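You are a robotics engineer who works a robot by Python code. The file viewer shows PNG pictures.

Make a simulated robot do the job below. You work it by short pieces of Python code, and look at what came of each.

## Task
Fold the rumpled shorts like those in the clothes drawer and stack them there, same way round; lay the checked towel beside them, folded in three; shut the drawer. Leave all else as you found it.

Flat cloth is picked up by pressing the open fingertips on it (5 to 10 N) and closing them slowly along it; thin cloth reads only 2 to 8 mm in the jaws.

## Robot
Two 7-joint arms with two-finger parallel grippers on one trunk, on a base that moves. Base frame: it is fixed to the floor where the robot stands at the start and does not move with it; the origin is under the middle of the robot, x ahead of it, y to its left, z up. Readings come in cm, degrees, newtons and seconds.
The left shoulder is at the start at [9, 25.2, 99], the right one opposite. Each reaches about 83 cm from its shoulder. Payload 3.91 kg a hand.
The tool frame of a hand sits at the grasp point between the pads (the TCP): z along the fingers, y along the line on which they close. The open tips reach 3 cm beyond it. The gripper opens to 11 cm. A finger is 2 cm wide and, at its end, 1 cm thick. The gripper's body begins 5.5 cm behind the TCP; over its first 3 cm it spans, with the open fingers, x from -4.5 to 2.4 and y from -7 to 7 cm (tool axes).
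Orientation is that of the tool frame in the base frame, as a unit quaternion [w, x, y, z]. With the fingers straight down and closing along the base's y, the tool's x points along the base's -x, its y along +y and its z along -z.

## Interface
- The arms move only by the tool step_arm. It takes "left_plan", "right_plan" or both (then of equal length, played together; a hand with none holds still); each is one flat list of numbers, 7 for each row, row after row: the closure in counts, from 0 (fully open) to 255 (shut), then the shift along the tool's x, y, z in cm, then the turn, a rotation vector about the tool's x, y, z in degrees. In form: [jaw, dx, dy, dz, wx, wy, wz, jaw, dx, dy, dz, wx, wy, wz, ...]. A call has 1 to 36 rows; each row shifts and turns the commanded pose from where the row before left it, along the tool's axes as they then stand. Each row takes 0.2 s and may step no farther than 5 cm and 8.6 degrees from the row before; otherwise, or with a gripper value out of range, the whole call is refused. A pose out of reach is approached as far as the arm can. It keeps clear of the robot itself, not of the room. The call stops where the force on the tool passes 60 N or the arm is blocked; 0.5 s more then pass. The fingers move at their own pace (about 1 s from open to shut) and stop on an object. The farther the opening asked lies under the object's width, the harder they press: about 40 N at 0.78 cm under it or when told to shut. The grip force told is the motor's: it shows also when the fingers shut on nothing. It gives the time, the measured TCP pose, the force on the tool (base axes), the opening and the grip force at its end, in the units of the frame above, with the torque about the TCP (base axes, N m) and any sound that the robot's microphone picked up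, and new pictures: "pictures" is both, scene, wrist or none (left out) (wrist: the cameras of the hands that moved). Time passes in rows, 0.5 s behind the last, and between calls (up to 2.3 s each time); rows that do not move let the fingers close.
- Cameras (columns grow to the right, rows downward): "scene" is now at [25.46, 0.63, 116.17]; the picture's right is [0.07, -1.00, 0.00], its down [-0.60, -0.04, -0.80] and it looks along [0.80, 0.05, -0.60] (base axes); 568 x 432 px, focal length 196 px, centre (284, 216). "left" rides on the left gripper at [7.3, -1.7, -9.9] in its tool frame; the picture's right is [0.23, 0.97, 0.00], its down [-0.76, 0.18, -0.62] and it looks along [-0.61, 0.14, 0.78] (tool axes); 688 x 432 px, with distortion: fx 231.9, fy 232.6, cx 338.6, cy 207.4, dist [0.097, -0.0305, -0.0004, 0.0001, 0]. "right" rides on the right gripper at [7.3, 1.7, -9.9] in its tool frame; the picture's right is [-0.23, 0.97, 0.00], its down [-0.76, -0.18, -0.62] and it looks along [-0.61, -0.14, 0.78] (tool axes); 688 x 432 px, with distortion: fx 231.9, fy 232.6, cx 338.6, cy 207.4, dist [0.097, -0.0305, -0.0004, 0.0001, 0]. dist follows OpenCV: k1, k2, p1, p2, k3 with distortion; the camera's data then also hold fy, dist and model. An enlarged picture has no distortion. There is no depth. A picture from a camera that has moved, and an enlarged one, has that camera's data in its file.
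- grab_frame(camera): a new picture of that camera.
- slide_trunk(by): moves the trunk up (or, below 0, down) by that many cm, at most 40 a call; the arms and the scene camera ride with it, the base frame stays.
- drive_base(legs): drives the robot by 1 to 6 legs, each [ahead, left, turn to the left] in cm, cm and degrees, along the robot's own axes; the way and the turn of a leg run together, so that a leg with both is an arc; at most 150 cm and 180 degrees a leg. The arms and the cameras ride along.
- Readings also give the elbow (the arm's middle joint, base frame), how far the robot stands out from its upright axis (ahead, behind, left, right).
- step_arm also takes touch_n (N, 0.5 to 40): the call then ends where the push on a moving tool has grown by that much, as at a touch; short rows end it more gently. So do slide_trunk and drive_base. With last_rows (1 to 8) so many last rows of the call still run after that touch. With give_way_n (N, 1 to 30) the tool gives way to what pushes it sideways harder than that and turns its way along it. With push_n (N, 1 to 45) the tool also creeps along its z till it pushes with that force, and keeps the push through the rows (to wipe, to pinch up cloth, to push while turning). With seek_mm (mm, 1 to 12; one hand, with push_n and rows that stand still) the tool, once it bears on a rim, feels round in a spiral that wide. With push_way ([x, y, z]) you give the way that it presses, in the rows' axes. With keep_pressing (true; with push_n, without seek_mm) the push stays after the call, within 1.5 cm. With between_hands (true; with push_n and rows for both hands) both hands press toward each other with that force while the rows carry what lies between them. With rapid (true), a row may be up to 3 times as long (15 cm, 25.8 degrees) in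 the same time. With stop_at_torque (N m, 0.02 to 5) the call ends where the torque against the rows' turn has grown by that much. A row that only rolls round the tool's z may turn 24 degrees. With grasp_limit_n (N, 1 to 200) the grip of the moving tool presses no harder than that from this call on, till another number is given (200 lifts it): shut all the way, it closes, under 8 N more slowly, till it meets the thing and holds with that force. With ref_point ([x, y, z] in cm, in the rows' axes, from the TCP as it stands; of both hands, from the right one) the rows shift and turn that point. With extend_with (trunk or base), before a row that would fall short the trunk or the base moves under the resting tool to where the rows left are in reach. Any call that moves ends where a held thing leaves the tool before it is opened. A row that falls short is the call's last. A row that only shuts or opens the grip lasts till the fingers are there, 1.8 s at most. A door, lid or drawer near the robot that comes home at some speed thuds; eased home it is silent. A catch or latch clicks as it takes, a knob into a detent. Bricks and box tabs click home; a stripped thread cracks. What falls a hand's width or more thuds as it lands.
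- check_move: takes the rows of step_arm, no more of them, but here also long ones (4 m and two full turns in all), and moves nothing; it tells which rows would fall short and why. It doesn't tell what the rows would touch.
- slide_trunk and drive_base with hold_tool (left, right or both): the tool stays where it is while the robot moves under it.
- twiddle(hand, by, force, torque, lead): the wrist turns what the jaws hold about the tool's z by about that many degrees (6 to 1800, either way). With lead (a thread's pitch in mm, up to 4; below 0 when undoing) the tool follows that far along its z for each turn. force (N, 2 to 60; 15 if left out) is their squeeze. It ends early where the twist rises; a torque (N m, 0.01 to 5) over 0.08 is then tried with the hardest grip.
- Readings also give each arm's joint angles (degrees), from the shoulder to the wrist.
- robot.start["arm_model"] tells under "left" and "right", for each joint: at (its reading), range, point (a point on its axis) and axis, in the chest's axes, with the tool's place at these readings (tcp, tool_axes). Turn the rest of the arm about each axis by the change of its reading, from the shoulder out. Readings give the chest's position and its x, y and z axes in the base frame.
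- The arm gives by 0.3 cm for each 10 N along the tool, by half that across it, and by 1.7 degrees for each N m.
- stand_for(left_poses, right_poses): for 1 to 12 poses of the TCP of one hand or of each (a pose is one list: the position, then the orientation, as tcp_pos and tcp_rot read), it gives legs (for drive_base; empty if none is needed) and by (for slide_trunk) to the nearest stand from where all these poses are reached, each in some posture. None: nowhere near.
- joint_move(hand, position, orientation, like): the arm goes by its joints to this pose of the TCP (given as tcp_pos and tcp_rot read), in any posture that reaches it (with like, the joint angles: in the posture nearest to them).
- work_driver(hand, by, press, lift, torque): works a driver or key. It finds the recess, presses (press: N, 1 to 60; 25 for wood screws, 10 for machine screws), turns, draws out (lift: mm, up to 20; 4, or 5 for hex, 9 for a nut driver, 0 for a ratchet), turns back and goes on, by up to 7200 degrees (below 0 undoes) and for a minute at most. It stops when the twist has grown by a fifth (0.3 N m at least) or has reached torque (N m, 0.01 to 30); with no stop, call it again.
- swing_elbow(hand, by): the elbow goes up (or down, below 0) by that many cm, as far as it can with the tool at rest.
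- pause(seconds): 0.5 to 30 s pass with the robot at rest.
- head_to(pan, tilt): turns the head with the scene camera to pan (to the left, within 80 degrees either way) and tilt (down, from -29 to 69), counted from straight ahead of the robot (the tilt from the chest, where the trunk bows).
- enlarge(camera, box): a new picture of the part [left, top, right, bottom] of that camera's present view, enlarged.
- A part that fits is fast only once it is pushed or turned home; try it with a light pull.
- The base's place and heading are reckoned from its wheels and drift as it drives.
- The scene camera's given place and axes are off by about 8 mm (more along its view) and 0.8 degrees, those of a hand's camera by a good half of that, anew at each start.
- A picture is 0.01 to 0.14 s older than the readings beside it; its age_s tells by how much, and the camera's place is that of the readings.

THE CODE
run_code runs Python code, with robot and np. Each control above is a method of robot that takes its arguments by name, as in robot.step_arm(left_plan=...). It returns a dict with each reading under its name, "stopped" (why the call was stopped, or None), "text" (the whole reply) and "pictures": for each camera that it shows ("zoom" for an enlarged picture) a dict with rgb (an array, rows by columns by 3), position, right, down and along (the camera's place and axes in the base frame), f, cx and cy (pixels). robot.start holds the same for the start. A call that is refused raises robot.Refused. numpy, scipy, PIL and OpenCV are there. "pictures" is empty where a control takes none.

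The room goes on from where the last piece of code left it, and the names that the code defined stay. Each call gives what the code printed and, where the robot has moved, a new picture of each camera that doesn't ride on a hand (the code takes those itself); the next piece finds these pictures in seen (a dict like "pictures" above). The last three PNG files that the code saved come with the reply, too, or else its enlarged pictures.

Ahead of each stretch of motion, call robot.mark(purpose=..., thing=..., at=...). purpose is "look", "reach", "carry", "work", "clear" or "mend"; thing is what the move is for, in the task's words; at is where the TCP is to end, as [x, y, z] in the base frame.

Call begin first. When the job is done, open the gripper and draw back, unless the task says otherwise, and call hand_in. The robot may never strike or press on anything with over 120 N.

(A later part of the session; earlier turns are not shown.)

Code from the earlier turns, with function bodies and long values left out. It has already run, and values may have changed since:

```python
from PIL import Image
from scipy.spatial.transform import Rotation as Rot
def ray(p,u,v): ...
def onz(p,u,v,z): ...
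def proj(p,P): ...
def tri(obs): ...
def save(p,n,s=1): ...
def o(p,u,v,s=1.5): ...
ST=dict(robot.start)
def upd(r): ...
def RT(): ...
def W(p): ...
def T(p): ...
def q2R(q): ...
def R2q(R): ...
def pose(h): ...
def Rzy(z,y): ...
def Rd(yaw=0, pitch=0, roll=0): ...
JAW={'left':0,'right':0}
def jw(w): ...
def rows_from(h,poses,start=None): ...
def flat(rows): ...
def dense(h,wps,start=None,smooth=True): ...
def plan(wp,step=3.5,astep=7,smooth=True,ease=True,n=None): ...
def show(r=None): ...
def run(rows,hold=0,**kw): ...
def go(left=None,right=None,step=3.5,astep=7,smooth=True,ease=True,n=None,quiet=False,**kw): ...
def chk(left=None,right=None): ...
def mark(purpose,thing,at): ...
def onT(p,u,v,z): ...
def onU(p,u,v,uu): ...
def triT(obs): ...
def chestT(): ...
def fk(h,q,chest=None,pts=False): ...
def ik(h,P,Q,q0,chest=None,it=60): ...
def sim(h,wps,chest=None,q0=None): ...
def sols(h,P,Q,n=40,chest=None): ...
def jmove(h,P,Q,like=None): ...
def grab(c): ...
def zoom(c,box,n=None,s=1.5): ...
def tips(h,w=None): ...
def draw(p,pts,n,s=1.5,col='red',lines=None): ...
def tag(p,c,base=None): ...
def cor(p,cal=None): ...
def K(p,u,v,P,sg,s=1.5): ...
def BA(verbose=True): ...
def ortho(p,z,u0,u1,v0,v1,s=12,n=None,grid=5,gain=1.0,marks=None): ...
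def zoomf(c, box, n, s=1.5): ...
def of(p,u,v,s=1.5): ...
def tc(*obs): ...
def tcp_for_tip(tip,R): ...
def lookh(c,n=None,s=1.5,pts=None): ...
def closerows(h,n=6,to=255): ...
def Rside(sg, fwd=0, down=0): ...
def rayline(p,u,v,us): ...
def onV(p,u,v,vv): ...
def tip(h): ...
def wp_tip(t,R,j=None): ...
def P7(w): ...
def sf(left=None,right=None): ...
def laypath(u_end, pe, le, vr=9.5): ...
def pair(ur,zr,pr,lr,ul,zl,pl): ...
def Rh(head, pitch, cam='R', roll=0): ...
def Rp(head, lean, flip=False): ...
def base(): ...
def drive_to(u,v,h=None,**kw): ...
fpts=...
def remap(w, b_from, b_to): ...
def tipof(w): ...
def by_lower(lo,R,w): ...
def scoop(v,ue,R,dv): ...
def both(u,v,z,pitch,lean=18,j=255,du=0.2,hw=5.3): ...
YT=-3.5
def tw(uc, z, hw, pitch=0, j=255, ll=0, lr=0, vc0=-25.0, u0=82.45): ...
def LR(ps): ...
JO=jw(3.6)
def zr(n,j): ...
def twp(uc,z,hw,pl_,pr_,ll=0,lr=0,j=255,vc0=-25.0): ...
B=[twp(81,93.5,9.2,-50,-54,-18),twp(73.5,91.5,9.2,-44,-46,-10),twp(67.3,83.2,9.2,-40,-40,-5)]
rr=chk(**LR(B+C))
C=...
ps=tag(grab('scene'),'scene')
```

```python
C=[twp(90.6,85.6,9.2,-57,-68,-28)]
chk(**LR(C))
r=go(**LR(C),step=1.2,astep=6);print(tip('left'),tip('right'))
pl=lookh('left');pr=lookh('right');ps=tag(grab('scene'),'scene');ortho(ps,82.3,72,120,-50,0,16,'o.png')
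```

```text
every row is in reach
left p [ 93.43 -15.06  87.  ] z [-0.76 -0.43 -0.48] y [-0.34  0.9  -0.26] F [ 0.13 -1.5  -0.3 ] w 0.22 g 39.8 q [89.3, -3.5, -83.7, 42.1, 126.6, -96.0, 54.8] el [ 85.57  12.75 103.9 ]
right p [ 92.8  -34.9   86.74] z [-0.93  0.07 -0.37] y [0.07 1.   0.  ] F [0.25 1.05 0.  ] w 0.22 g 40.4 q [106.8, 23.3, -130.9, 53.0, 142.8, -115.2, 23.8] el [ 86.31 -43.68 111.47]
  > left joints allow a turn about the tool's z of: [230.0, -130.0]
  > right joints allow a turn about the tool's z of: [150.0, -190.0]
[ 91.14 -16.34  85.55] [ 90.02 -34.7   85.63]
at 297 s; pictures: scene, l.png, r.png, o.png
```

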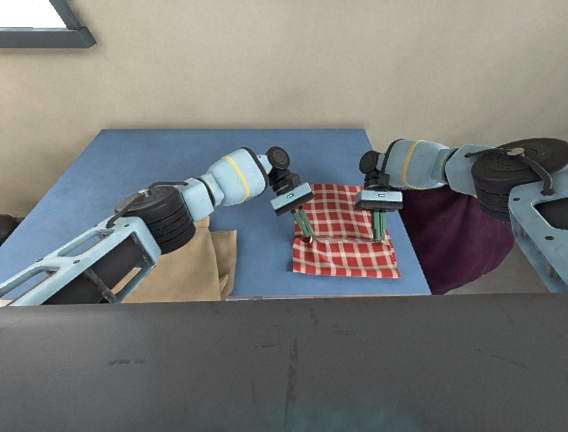

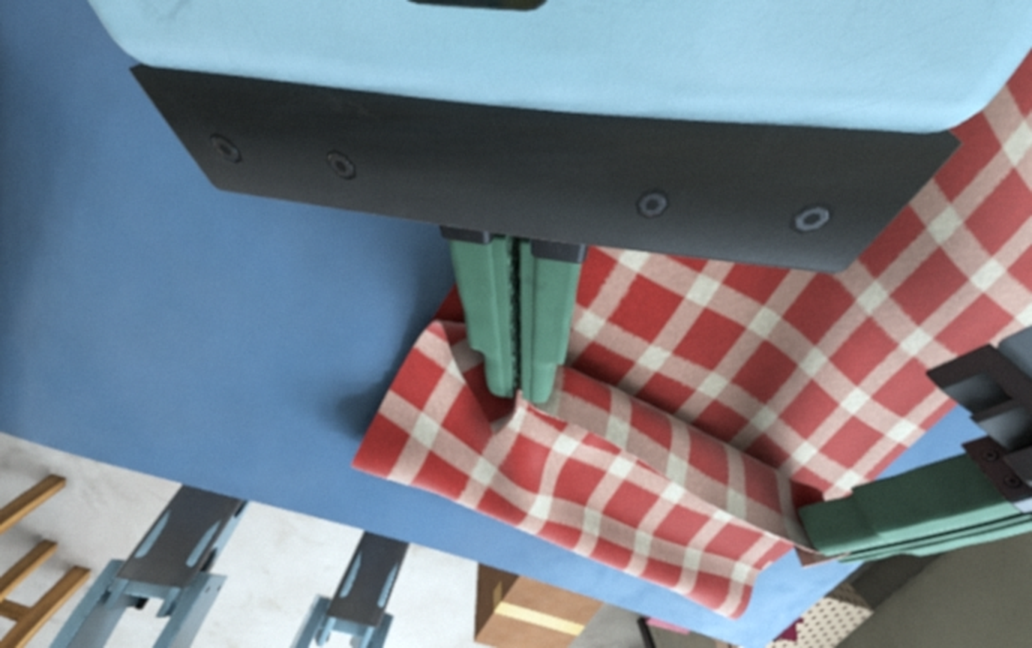

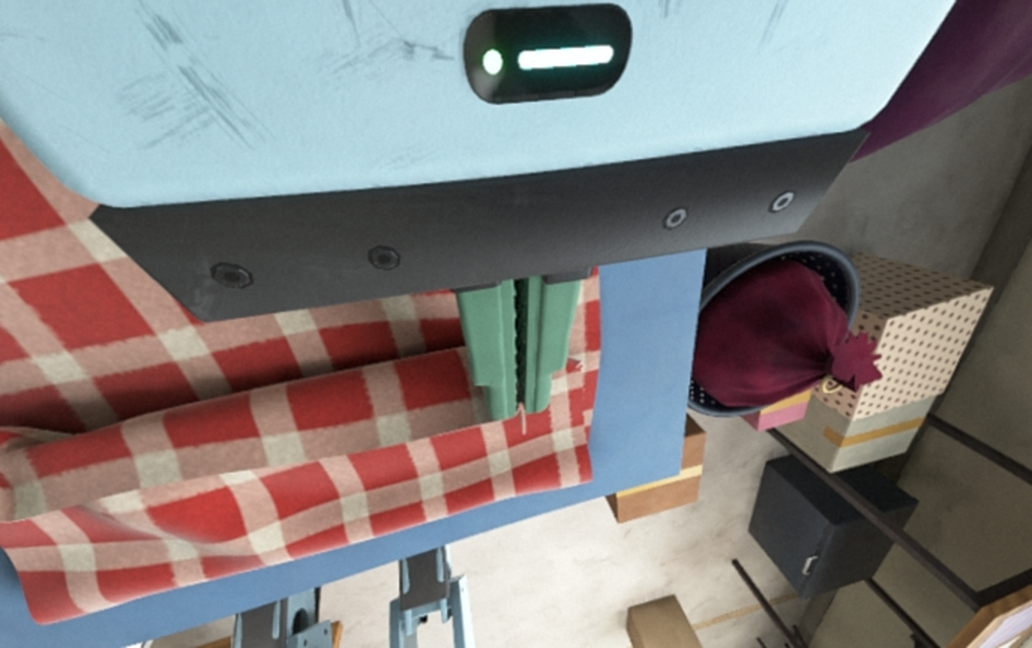

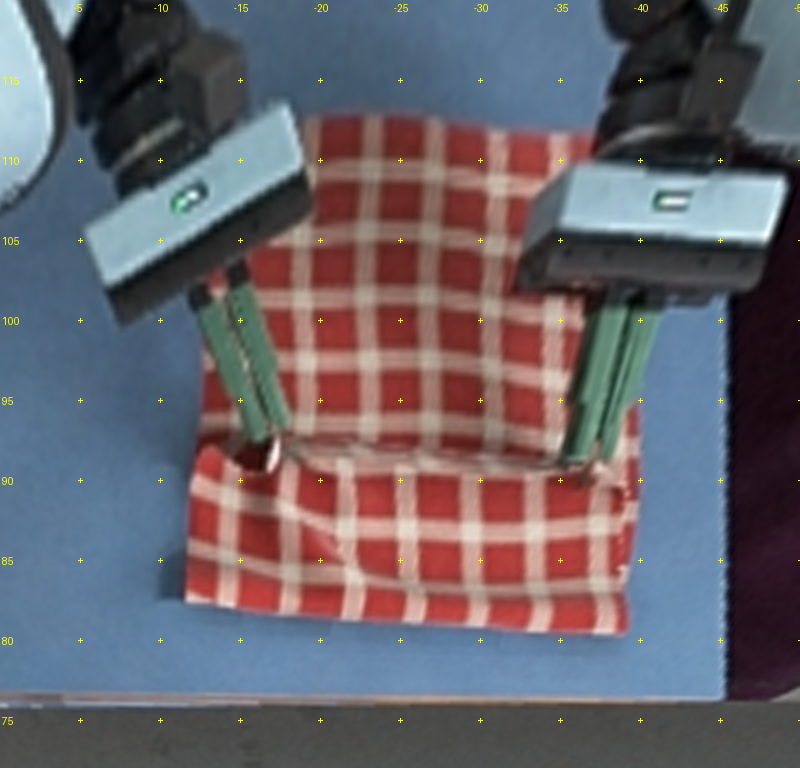

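```python
mark('clear','checked towel',[93,-25.5,93])
go(**LR([twp(90.8,85.8,9.6,-56,-66,-27,0,JO)]),n=4,hold=1,quiet=True)
r=go(**LR([twp(92,89,10,-45,-50,-20,0,JO),twp(92,91,10.2,-28,-28,-12,0,JO)]),step=2,astep=7);print(tip('left'),tip('right'))
pl=lookh('left');pr=lookh('right');ps=tag(grab('scene'),'scene');ortho(ps,82.3,72,120,-50,0,16,'o.png')
```

```text
left p [ 94.06 -14.78  93.54] z [-0.47 -0.18 -0.86] y [-0.03  0.98 -0.19] F [-0.04  0.3  -0.5 ] w 3.63 g 0.1 q [104.7, 1.5, -89.9, 68.1, 112.4, -88.3, 64.8] el [ 88.15  15.67 112.22]
right p [ 92.8  -35.73  93.67] z [-0.47  0.02 -0.88] y [ 0.06  1.   -0.01] F [-0.1  -0.01 -0.1 ] w 3.63 g 0.1 q [128.4, 45.8, -123.1, 96.8, 119.3, -86.3, 45.0] el [ 79.77 -54.68 122.09]
  > left joints allow a turn about the tool's z of: [240.0, -130.0]
  > right joints allow a turn about the tool's z of: [130.0, -220.0]
[ 92.65 -15.32  90.95] [ 91.4  -35.66  91.02]
at 300 s; pictures: scene, l.png, r.png, o.png
```

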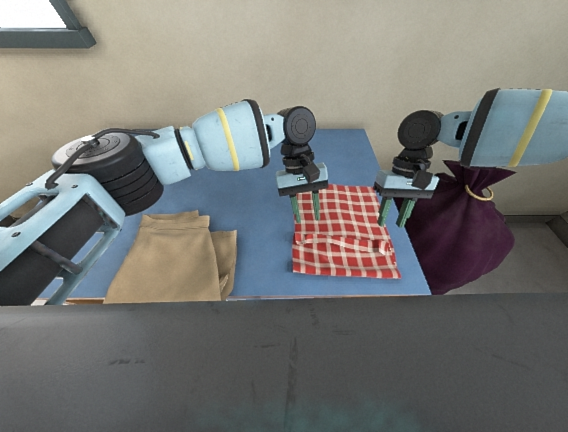

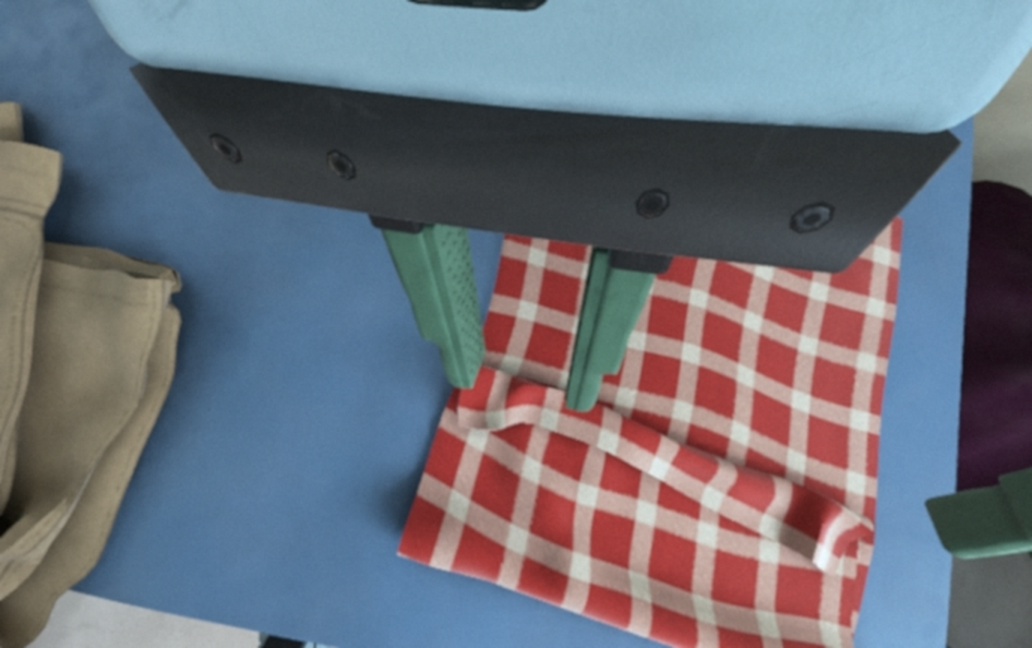

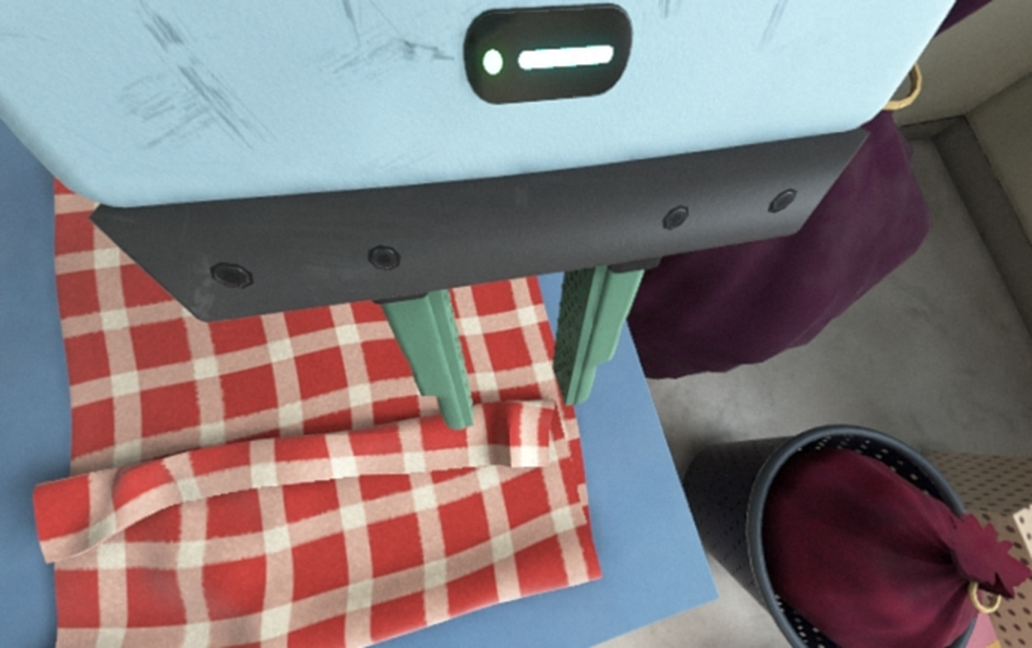

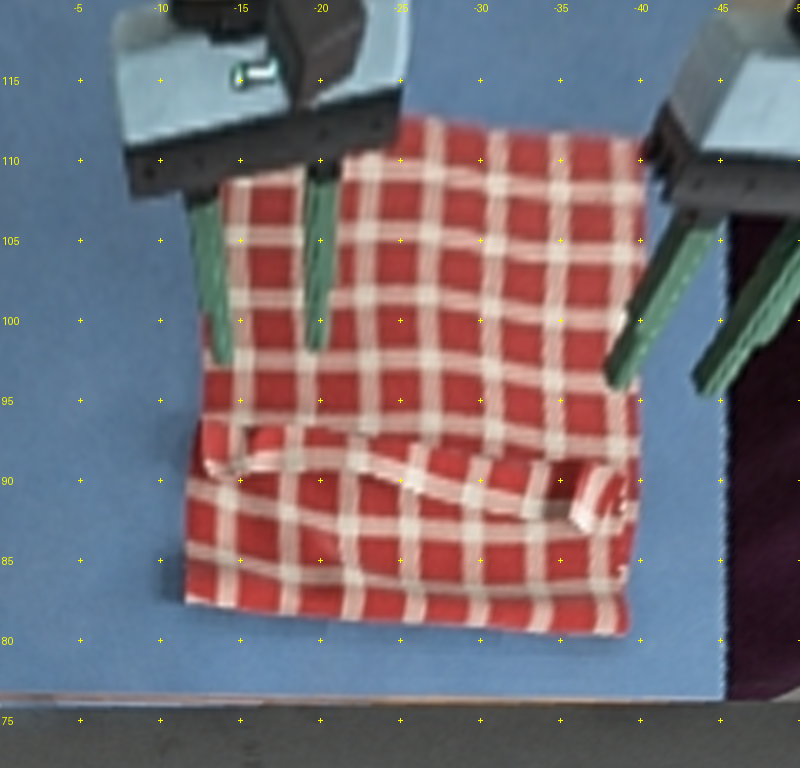

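```python
def oo(p,x,y): return (p,(1032-x)/1.5,(648-y)/1.5)
A=[(487,428),(545,427),(603,448),(655,475),(708,508),(765,538),(822,568)]
Bq=[(95,545),(193,500),(265,487),(345,478),(415,472),(485,465),(525,465)]
for a,b in zip(A,Bq): print(tc(oo(pl,*a),oo(pr,*b)))
print('flap s=8.5')
for a,b in zip([(473,437),(530,465),(585,478),(645,513),(702,535),(762,558)],[(100,565),(192,552),(272,532),(352,517),(425,500),(490,488)]): print(tc(oo(pl,*a),oo(pr,*b)))
print('flap s=12.5')
for a,b in zip([(460,505),(520,535),(577,562),(640,590)],[(100,655),(195,640),(275,612),(360,588)]): print(tc(oo(pl,*a),oo(pr,*b)))
z1=zoom('left',[100,40,440,250]);Image.fromarray(z1['rgb']).rotate(180).resize((1032,int(1032*z1['rgb'].shape[0]/z1['rgb'].shape[1]))).save('l.png')
z2=zoom('right',[280,20,680,230]);Image.fromarray(z2['rgb']).rotate(180).resize((1032,int(1032*z2['rgb'].shape[0]/z2['rgb'].shape[1]))).save('r.png')
zoom('scene',[280,200,410,290],'s.png',1.6);
```

```text
(array([ 89.72, -14.57,  83.33]), array([0.21, 0.21]))
(array([ 90.49, -18.18,  82.32]), array([0.22, 0.22]))
(array([ 90.12, -21.91,  82.93]), array([0.2, 0.2]))
(array([ 89.28, -25.64,  82.39]), array([0.22, 0.22]))
(array([ 88.25, -29.37,  82.11]), array([0.37, 0.37]))
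(array([ 87.31, -33.52,  81.57]), array([0.4, 0.4]))
(array([ 86.79, -35.93,  82.95]), array([0.43, 0.43]))
flap s=8.5
(array([ 88.77, -13.85,  82.32]), array([0.08, 0.08]))
(array([ 87.96, -17.78,  82.1 ]), array([0.16, 0.16]))
(array([ 87.79, -21.45,  81.87]), array([0.02, 0.02]))
(array([ 86.95, -25.54,  81.98]), array([0.3, 0.3]))
(array([ 86.47, -29.53,  81.54]), array([0.33, 0.33]))
(array([ 85.98, -33.52,  81.45]), array([0.29, 0.29]))
flap s=12.5
(array([ 84.92, -14.11,  82.98]), array([0.04, 0.04]))
(array([ 84.07, -17.98,  82.66]), array([0.05, 0.05]))
(array([ 83.75, -21.57,  82.73]), array([0.38, 0.38]))
(array([ 83.2 , -25.57,  82.52]), array([0.52, 0.52]))
at 300 s; pictures: l.png, r.png, s.png
```

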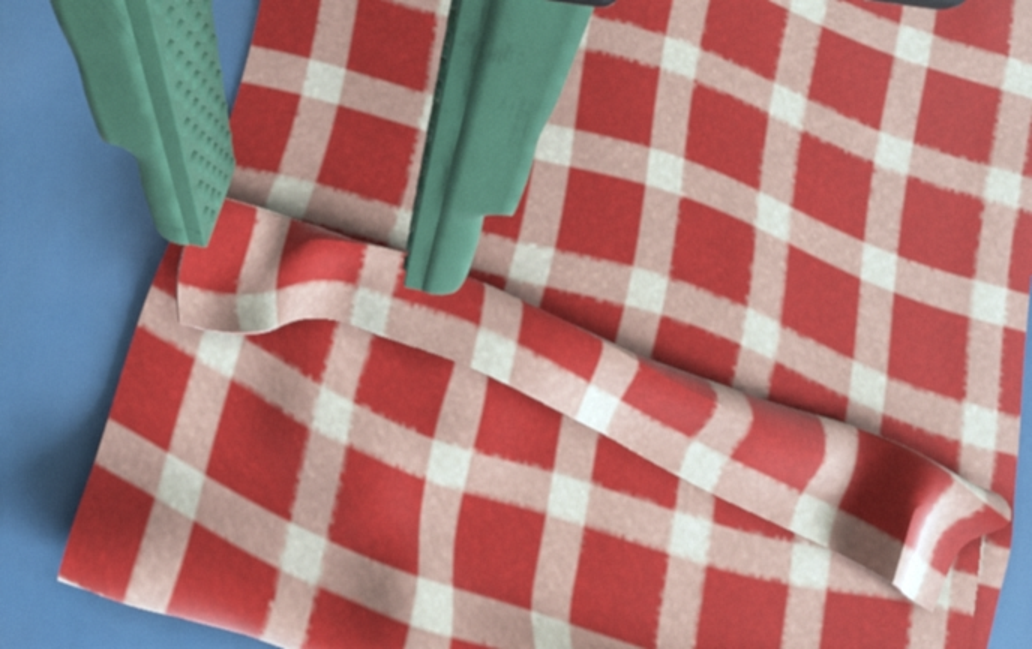

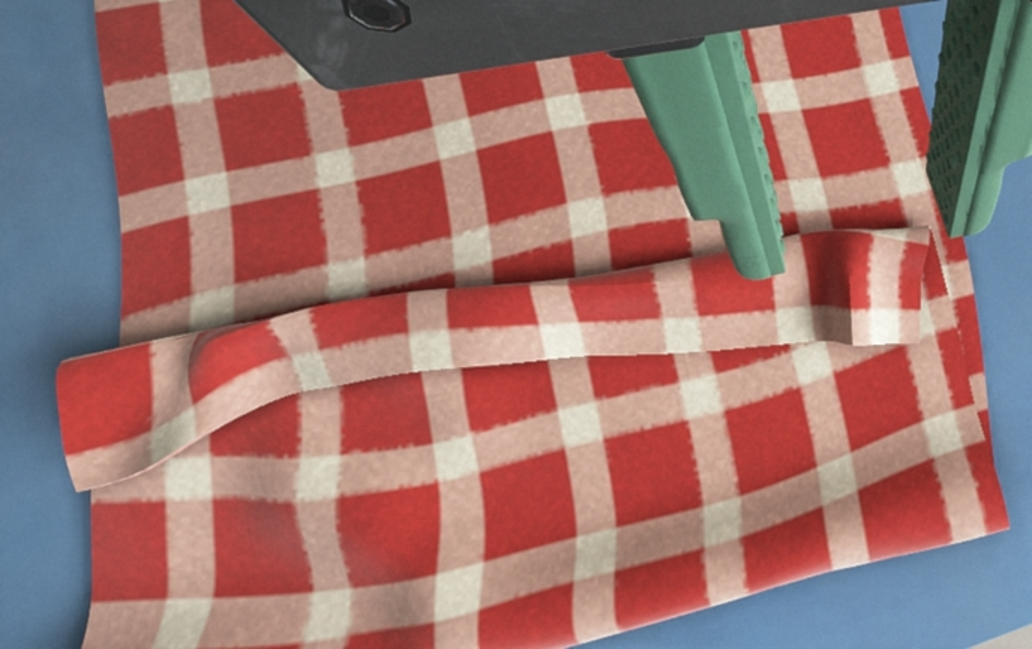

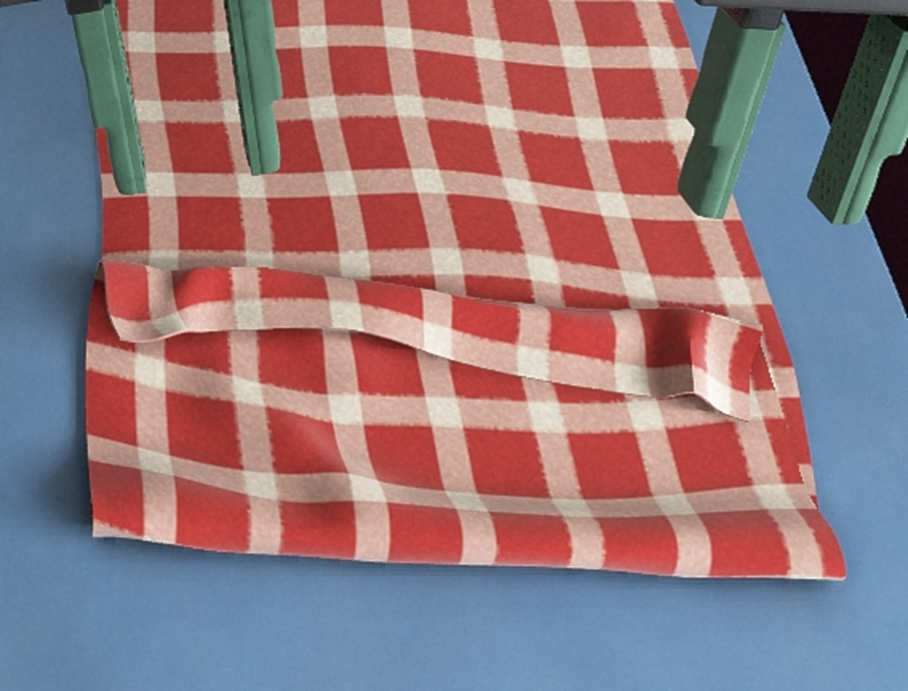

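```python
Ry=Rot.from_euler('z',YT,degrees=True)*Rd(0,0,0)
jl=jw(6.5);jr=jw(4.0)
SL=[wp_tip([88.3,-17.4,86.5],Rot.from_euler('z',YT,degrees=True)*Rd(0,-6,-3),jl),wp_tip([87.5,-17.7,82.7],Ry,jl)]
SR=[wp_tip([85.8,-34.1,86.5],Rot.from_euler('z',YT,degrees=True)*Rd(0,-6,0),jr),wp_tip([84.9,-33.7,82.85],Ry,jr)]
SL2=[wp_tip([u,-17.7-(u-87.5)*0.04,z],Ry,jl) for u,z in((89.3,82.7),(92,83.3),(95,83.0),(98,82.7))]
SR2=[wp_tip([u,-33.7-(u-84.9)*0.05,z],Ry,jr) for u,z in((86.8,82.85),(89.6,83.45),(92.6,83.15),(95.7,82.85))]
rr=chk(left=SL+SL2,right=SR+SR2)
if 'short' not in rr['text']:
    mark('mend','checked towel',[86.2,-25.7,85.8])
    r=go(left=SL,right=SR,step=2,astep=7);print(tip('left'),tip('right'))
    pl=lookh('left');pr=lookh('right')
```

```text
every row is in reach
left p [ 87.42 -17.74  85.73] z [ 0. -0. -1.] y [ 0.07  1.   -0.  ] F [-0.34  0.25  0.2 ] w 6.51 g 0.2 q [107.5, -4.9, -105.5, 90.3, 83.9, -74.9, 92.9] el [ 87.87  12.08 112.91]
right p [ 84.82 -33.69  85.93] z [-0.  0. -1.] y [0.06 1.   0.  ] F [ 0.23 -0.17  0.2 ] w 3.92 g 0.0 q [121.0, 58.7, -124.7, 131.1, 73.7, -66.3, 78.1] el [ 74.69 -59.8  118.  ]
  > left joints allow a turn about the tool's z of: [260.0, -80.0]
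  > right joints allow a turn about the tool's z of: [90.0, -250.0]
[ 87.42 -17.75  82.73] [ 84.82 -33.69  82.93]
at 302 s; pictures: scene, l.png, r.png
```

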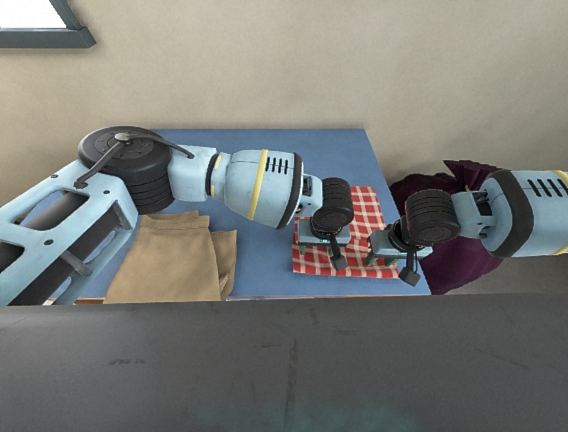

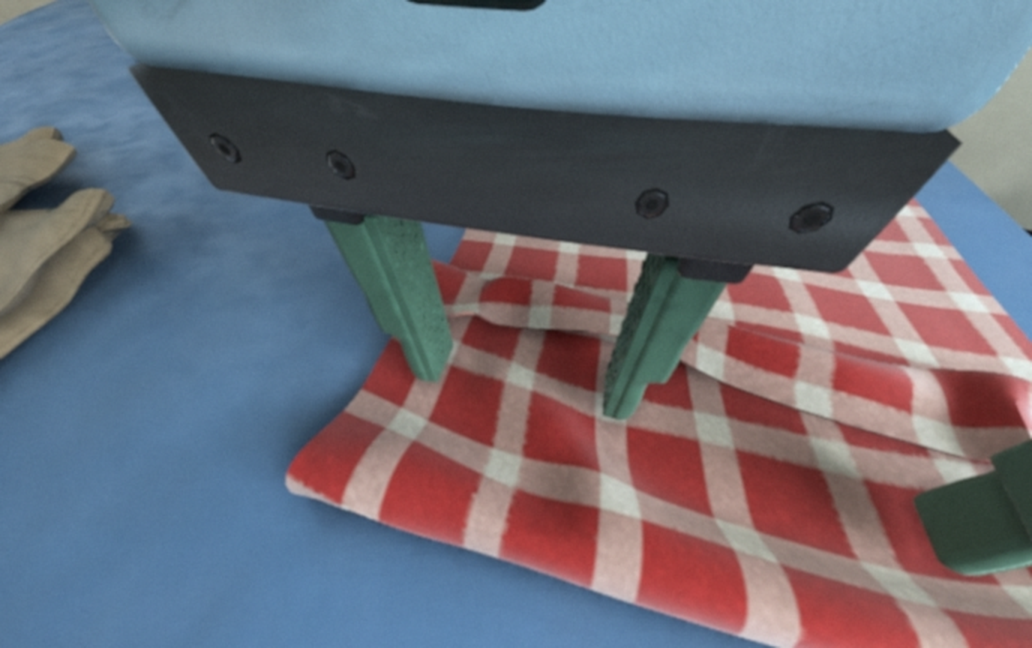

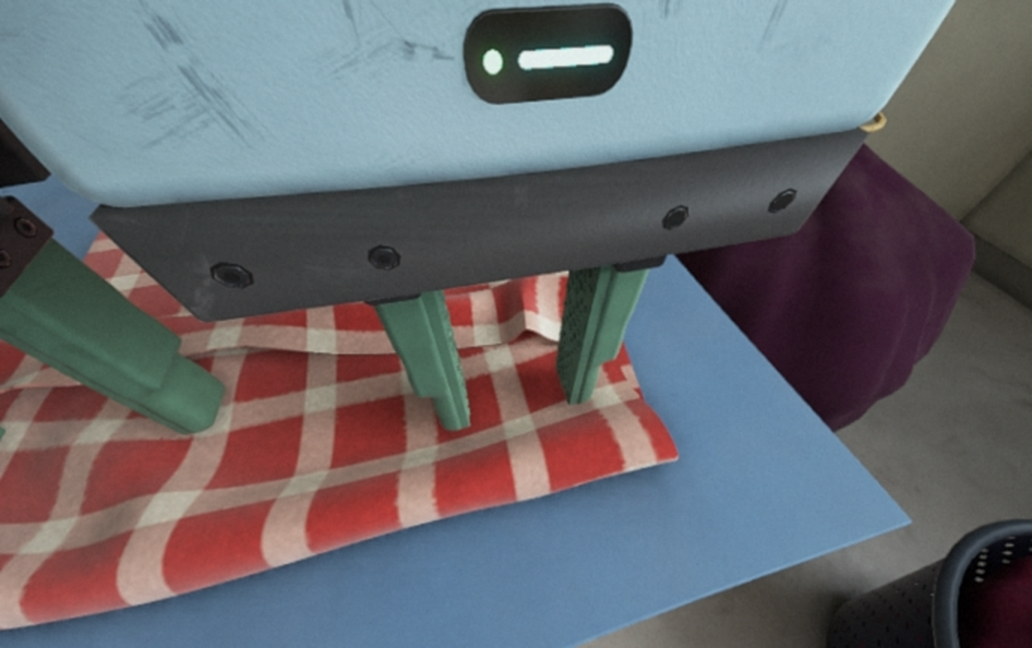

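```python
SL2=[wp_tip([u,-17.7-(u-87.5)*0.04,z],Ry,jl) for u,z in((89.3,82.55),(92,83.1),(95,82.9),(98,82.6))]
SR2=[wp_tip([u,-33.7-(u-84.9)*0.05,z],Ry,jr) for u,z in((86.5,82.6),(89.6,83.2),(92.6,83.0),(95.7,82.75))]
mark('mend','checked towel',[96.8,-26,85.7])
r=go(left=SL2,right=SR2,step=1.0,astep=7);print(tip('left'),tip('right'))
pl=lookh('left');pr=lookh('right');zoom('scene',[280,190,410,290],'s.png',1.4);
```

```text
left p [ 98.06 -18.07  85.66] z [-0.  0. -1.] y [0.06 1.   0.  ] F [-0.27  0.46 -0.1 ] w 6.51 g 0.0 q [105.5, -8.8, -103.0, 64.6, 88.0, -76.3, 71.2] el [ 87.21   9.75 112.09]
right p [ 95.72 -34.28  85.64] z [ 0.  0. -1.] y [0.07 1.   0.  ] F [ 0.46 -0.34 -0.2 ] w 3.92 g 0.0 q [118.9, 49.9, -119.9, 108.3, 85.3, -64.5, 62.4] el [ 78.69 -56.37 117.99]
  > left joints allow a turn about the tool's z of: [240.0, -100.0]
  > right joints allow a turn about the tool's z of: [110.0, -230.0]
[ 98.06 -18.06  82.66] [ 95.73 -34.27  82.64]
at 305 s; pictures: scene, l.png, r.png, s.png
```

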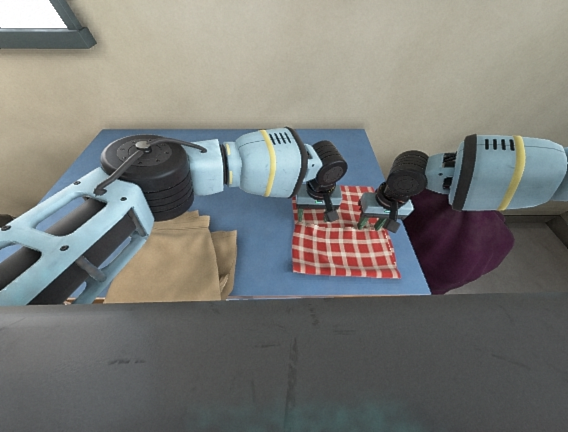

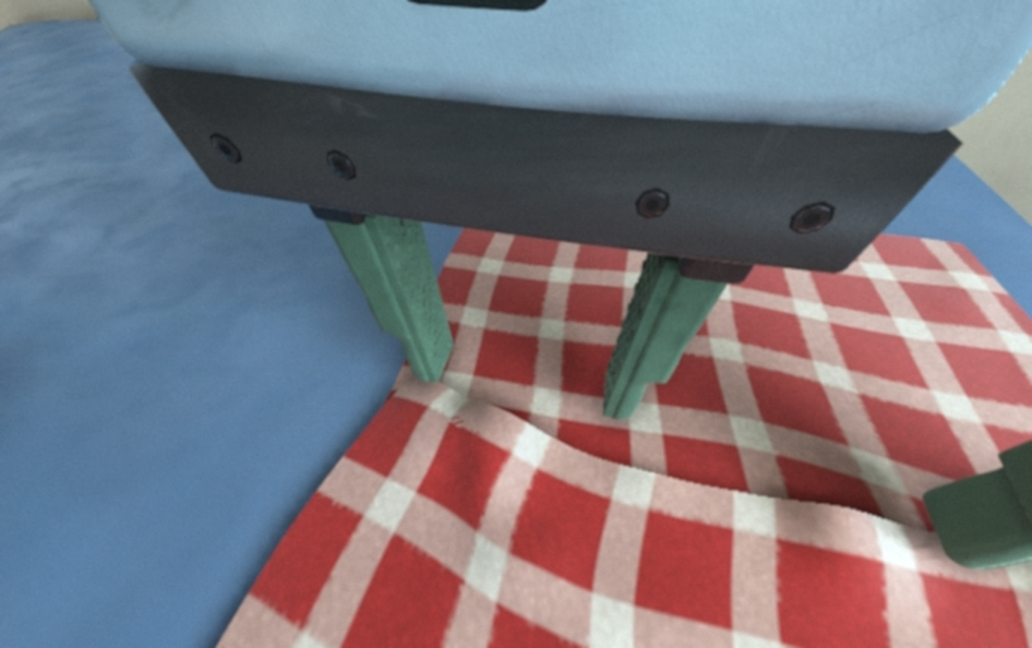

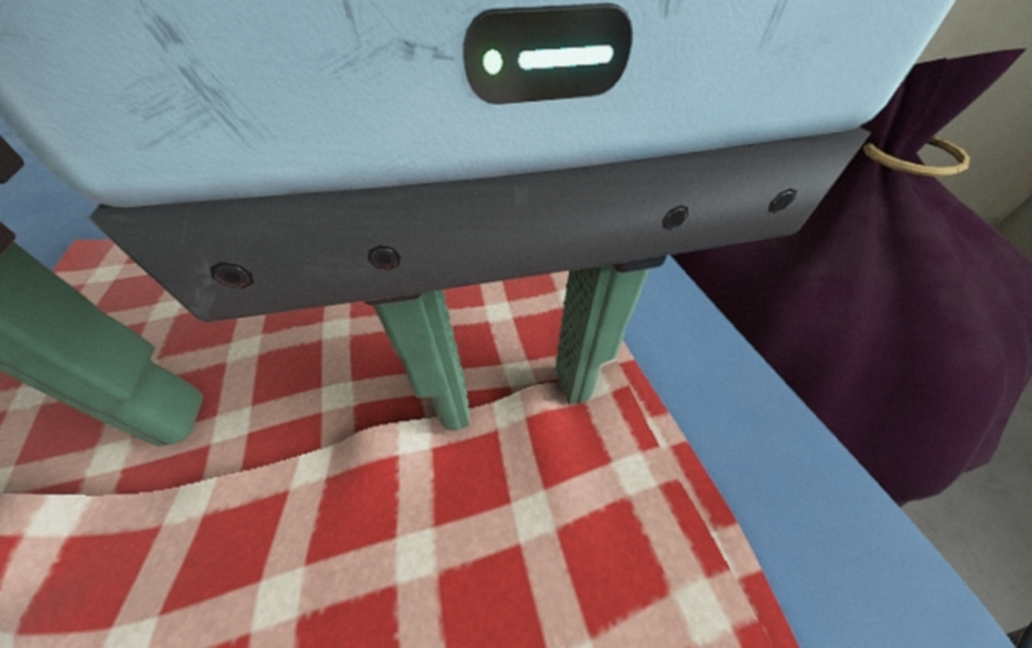

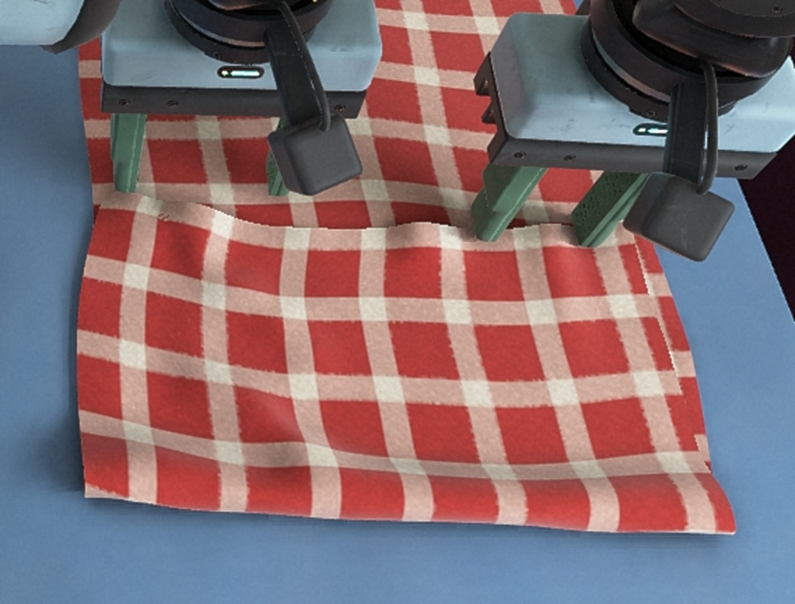

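```python
ps=tag(grab('scene'),'scene')
print('far corner R (left cam)',onT(cor(pl),*oo(pl,962,243)[1:],82.1),' far corner L (right cam)',onT(cor(pr),*oo(pr,78,240)[1:],82.1))
def Rt(p,roll=0,yaw=YT): return Rot.from_euler('z',yaw,degrees=True)*Rd(0,p,roll)
for p in (0,8,15,22):
    print(p);chk(left=[wp_tip([105,-17,85],Rt(p/2),JO),wp_tip([111.5,-16.0,84],Rt(p),JO),wp_tip([111.5,-17.6,81.9],Rt(p),JO)],right=[wp_tip([104,-36,85],Rt(-5),JO),wp_tip([110,-37.2,84],Rt(-p/2),JO),wp_tip([110,-35.6,81.9],Rt(-p/2),JO)])
print(ST['stands out'])
```

```text
far corner R (left cam) [110.99 -40.49  82.1 ]  far corner L (right cam) [113.08 -13.24  82.1 ]
0
left hand would fall short: row 2, 3 (row 2: the arm would meet the robot's body; short by 4.4 cm and 0.0 degrees; no clear posture reaches the last pose from here; it does with the base 10.0 cm ahead and 0.0 to the left; it does with the tool turned by [-25.0, -16.0, 0.0] degrees about the base axes; with extend_with the robot looks for a place from which the rows are in reach)
8
left hand would fall short: row 2, 3 (row 2: the arm would meet the robot's body; short by 0.9 cm and 1.0 degrees; the last pose is in reach with the trunk moved by -10.0 cm; with extend_with the robot looks for a place from which the rows are in reach)
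15
every row is in reach
22
every row is in reach
[53.0, 28.0, 31.0, 57.0]
at 305 s; pictures: scene
```

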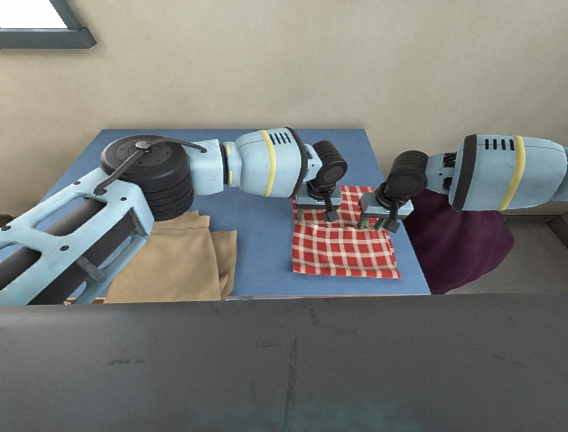

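```python
j3=jw(3.0)
RL2=Rt(13,0,-2);RR2=Rt(-4,0,-5)
L=[wp_tip([101,-17.8,84.3],Rt(3),jw(5.5)),wp_tip([108,-16.5,85],Rt(10),j3),wp_tip([112.1,-15.8,84.2],RL2,j3)]
R_=[wp_tip([99,-34.8,84.3],Rt(0),jw(3.7)),wp_tip([106,-36.7,85],Rt(-3),j3),wp_tip([110.4,-37.6,84.2],RR2,j3)]
rr=chk(left=L+[wp_tip([112.1,-17.1,81.9],RL2,j3)],right=R_+[wp_tip([110.4,-36.3,81.9],RR2,j3)])
if 'short' not in rr['text']:
    mark('reach','checked towel',[111,-26.7,85.2])
    r=go(left=L,right=R_,step=2.6);print(tip('left'),tip('right'))
    def foot(h,w,z=82.1):
        t=tip(h);t[2]=z;return fpts(t,Rot.from_euler('z',YT,degrees=True)*Rd(),w)
    pl=lookh('left',pts=foot('left',3));pr=lookh('right',pts=foot('right',3))
```

```text
left hand would fall short: row 4 (row 4: the arm would meet the robot's body; short by 1.4 cm and 0.0 degrees; the last pose is in reach with the trunk moved by -5.0 cm; with extend_with the robot looks for a place from which the rows are in reach)
at 305 s; pictures: scene
```

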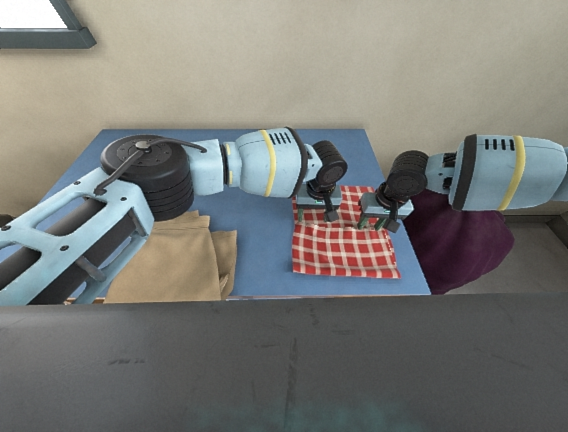

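```python
RL2=Rt(17,0,-7)
L=[wp_tip([101,-17.8,84.3],Rt(4),jw(5.5)),wp_tip([108,-16.5,85],Rt(13,0,-6),j3),wp_tip([112.1,-15.8,84.2],RL2,j3)]
rr=chk(left=L+[wp_tip([112.1,-17.1,81.9],RL2,j3)],right=R_+[wp_tip([110.4,-36.3,81.9],RR2,j3)])
def foot(h,w,z=82.1,yaw=YT):
    t=tip(h);t[2]=z;return fpts(t,Rot.from_euler('z',yaw,degrees=True)*Rd(),w)
if 'short' not in rr['text']:
    mark('reach','checked towel',[111,-26.7,85.2])
    r=go(left=L,right=R_,step=2.6);print(tip('left'),tip('right'))
    pl=lookh('left',pts=foot('left',3,yaw=-7));pr=lookh('right',pts=foot('right',3))
```

```text
every row is in reach
left p [111.14 -15.67  87.09] z [ 0.29 -0.03 -0.96] y [0.12 0.99 0.  ] F [-0.58  0.52  0.4 ] w 3.03 g 0.1 q [106.4, -11.2, -104.6, 45.9, 79.8, -65.5, 55.4] el [ 87.02   8.51 112.61]
right p [110.58 -37.53  87.2 ] z [-0.07 -0.   -1.  ] y [ 0.08  1.   -0.01] F [ 0.11 -0.08 -0.1 ] w 3.03 g 0.0 q [113.8, 32.5, -113.8, 62.0, 104.0, -73.2, 31.3] el [ 84.75 -48.18 116.29]
  > left joints allow a turn about the tool's z of: [220.0, -120.0]
  > right joints allow a turn about the tool's z of: [150.0, -200.0]
[112.02 -15.77  84.22] [110.37 -37.53  84.21]
at 307 s; pictures: scene, l.png, r.png
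```

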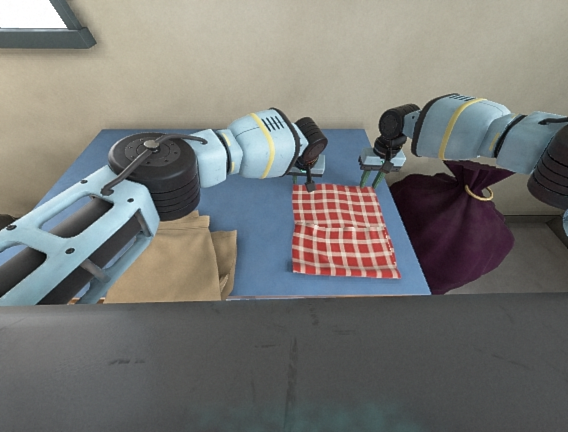

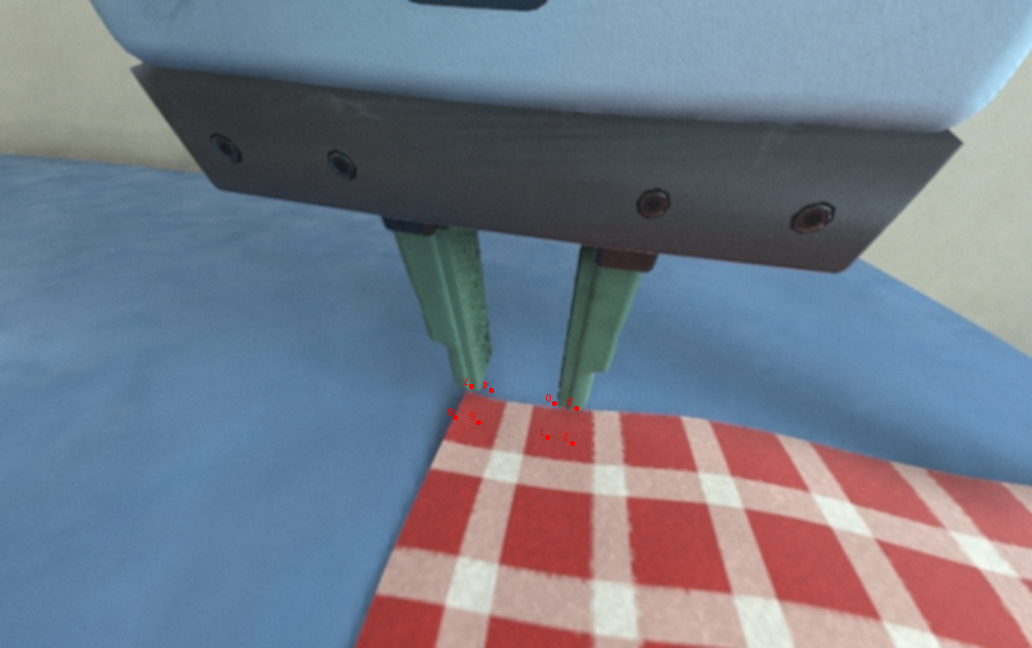

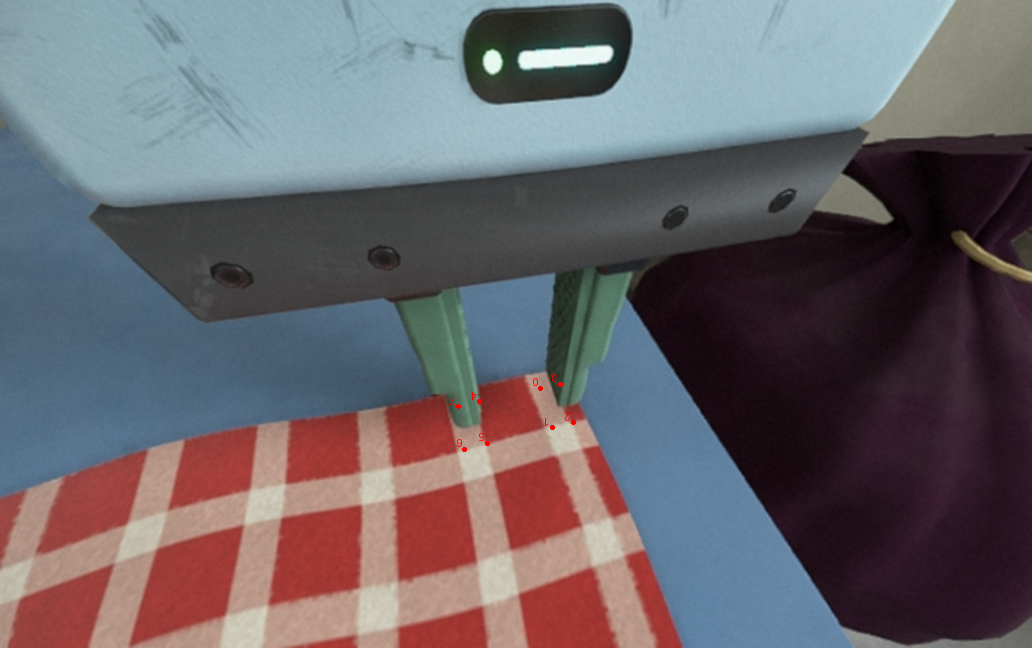

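```python
r=go(left=[wp_tip([112.25,-15.85,82.3],RL2)],right=[wp_tip([111.2,-37.85,82.25],RR2)],step=1.5,quiet=True)
print(tip('left'),tip('right'),T(ST['left_ft_force']),T(ST['right_ft_force']))
r=run({'left':zr(3,JAW['left']),'right':zr(3,JAW['right'])},push_n=7);print(tip('left'),tip('right'),T(ST['left_ft_force']),T(ST['right_ft_force']),r['stopped'])
if min(ST['left_ft_force'][2],ST['right_ft_force'][2])>4:
    mark('work','checked towel',[111.3,-26.7,85.2])
    n=6
    L=closerows('left',n);R_=closerows('right',n)
    for a in L:a[2]=-1.3/n
    for a in R_:a[2]=1.3/n
    r=run({'left':L,'right':R_},hold=2,push_n=7);show(r);print(tip('left'),tip('right'))
pl=lookh('left');pr=lookh('right')
```

```text
[112.23 -15.88  82.35] [111.16 -37.85  82.44] [-0.53  0.83  0.4 ] [-1.03  0.15  4.9 ]
[112.25 -15.88  82.31] [111.16 -37.85  82.43] [-1.43  1.4   6.1 ] [-0.92  0.06  6.6 ] None
left p [111.37 -16.95  85.18] z [ 0.3  -0.04 -0.95] y [0.12 0.99 0.  ] F [-1.41  2.62  8.1 ] w 0.22 g 40.0 q [102.9, -15.9, -104.1, 37.0, 78.9, -64.1, 51.8] el [ 85.78   5.9  110.92]
right p [111.52 -36.69  85.4 ] z [-0.07  0.01 -1.  ] y [0.09 1.   0.  ] F [-0.13 -1.84  5.5 ] w 0.0 g 31.3 q [110.6, 29.3, -112.4, 56.0, 104.1, -72.7, 29.7] el [ 85.53 -46.44 114.61]
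  > left joints allow a turn about the tool's z of: [220.0, -120.0]
  > right joints allow a turn about the tool's z of: [140.0, -200.0]
[112.26 -17.05  82.32] [111.31 -36.66  82.41]
at 310 s; pictures: scene, l.png, r.png
```

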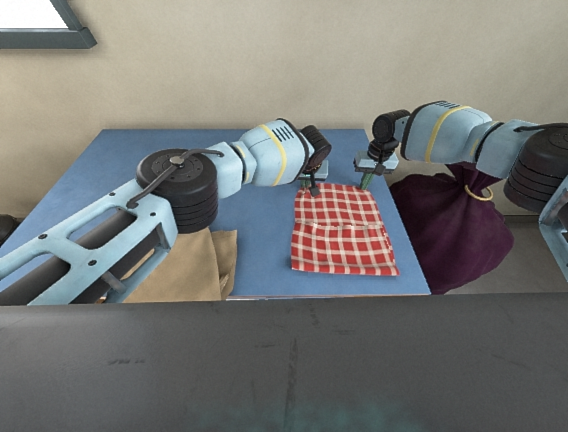

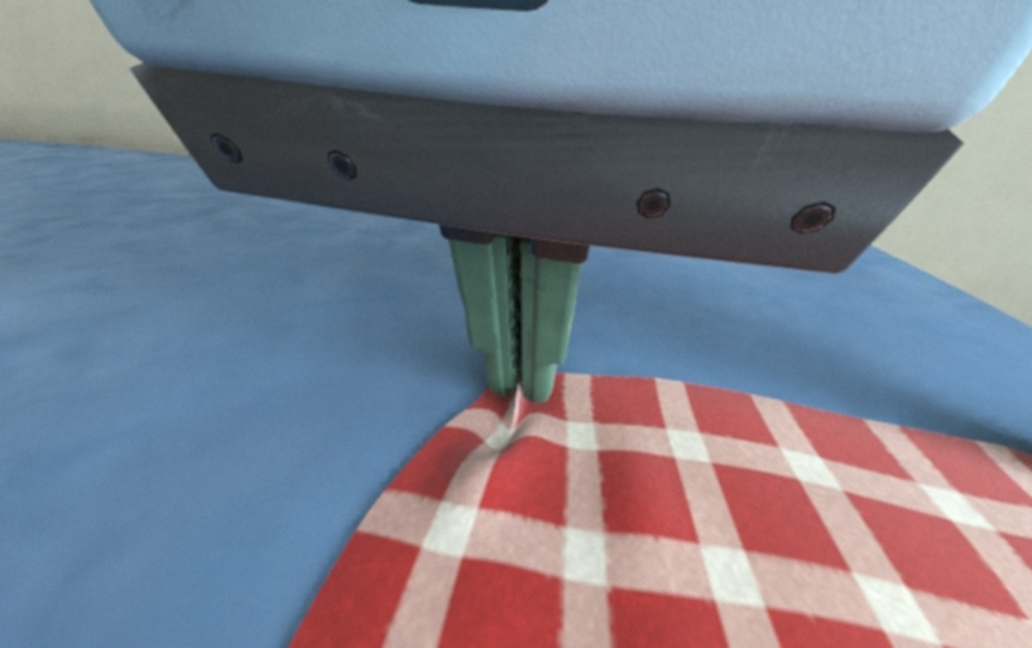

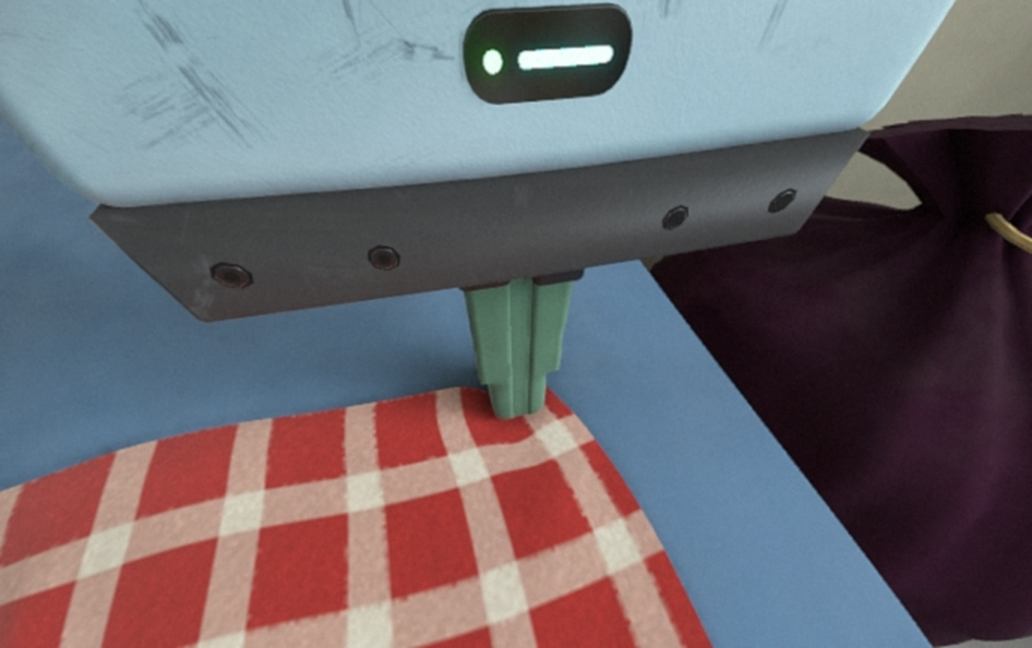

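```python
mark('mend','checked towel',[110.6,-35,86.5])
RR2=Rt(2,0,-5)
r=go(right=[wp_tip([111.2,-36.5,83.3],Rt(-3,0,-5),255),wp_tip([110.7,-35.0,83.7],RR2,JO)],n=5,hold=1,quiet=True);print(tip('right'),ST['right_gripper_width'])
pr=lookh('right',pts=foot('right',3.5,82.2,-5));ps=tag(grab('scene'),'scene');ortho(ps,82.3,72,120,-50,0,16,'o.png')
```

```text
[110.67 -34.9   83.38] 3.59
at 312 s; pictures: scene, r.png, o.png
```

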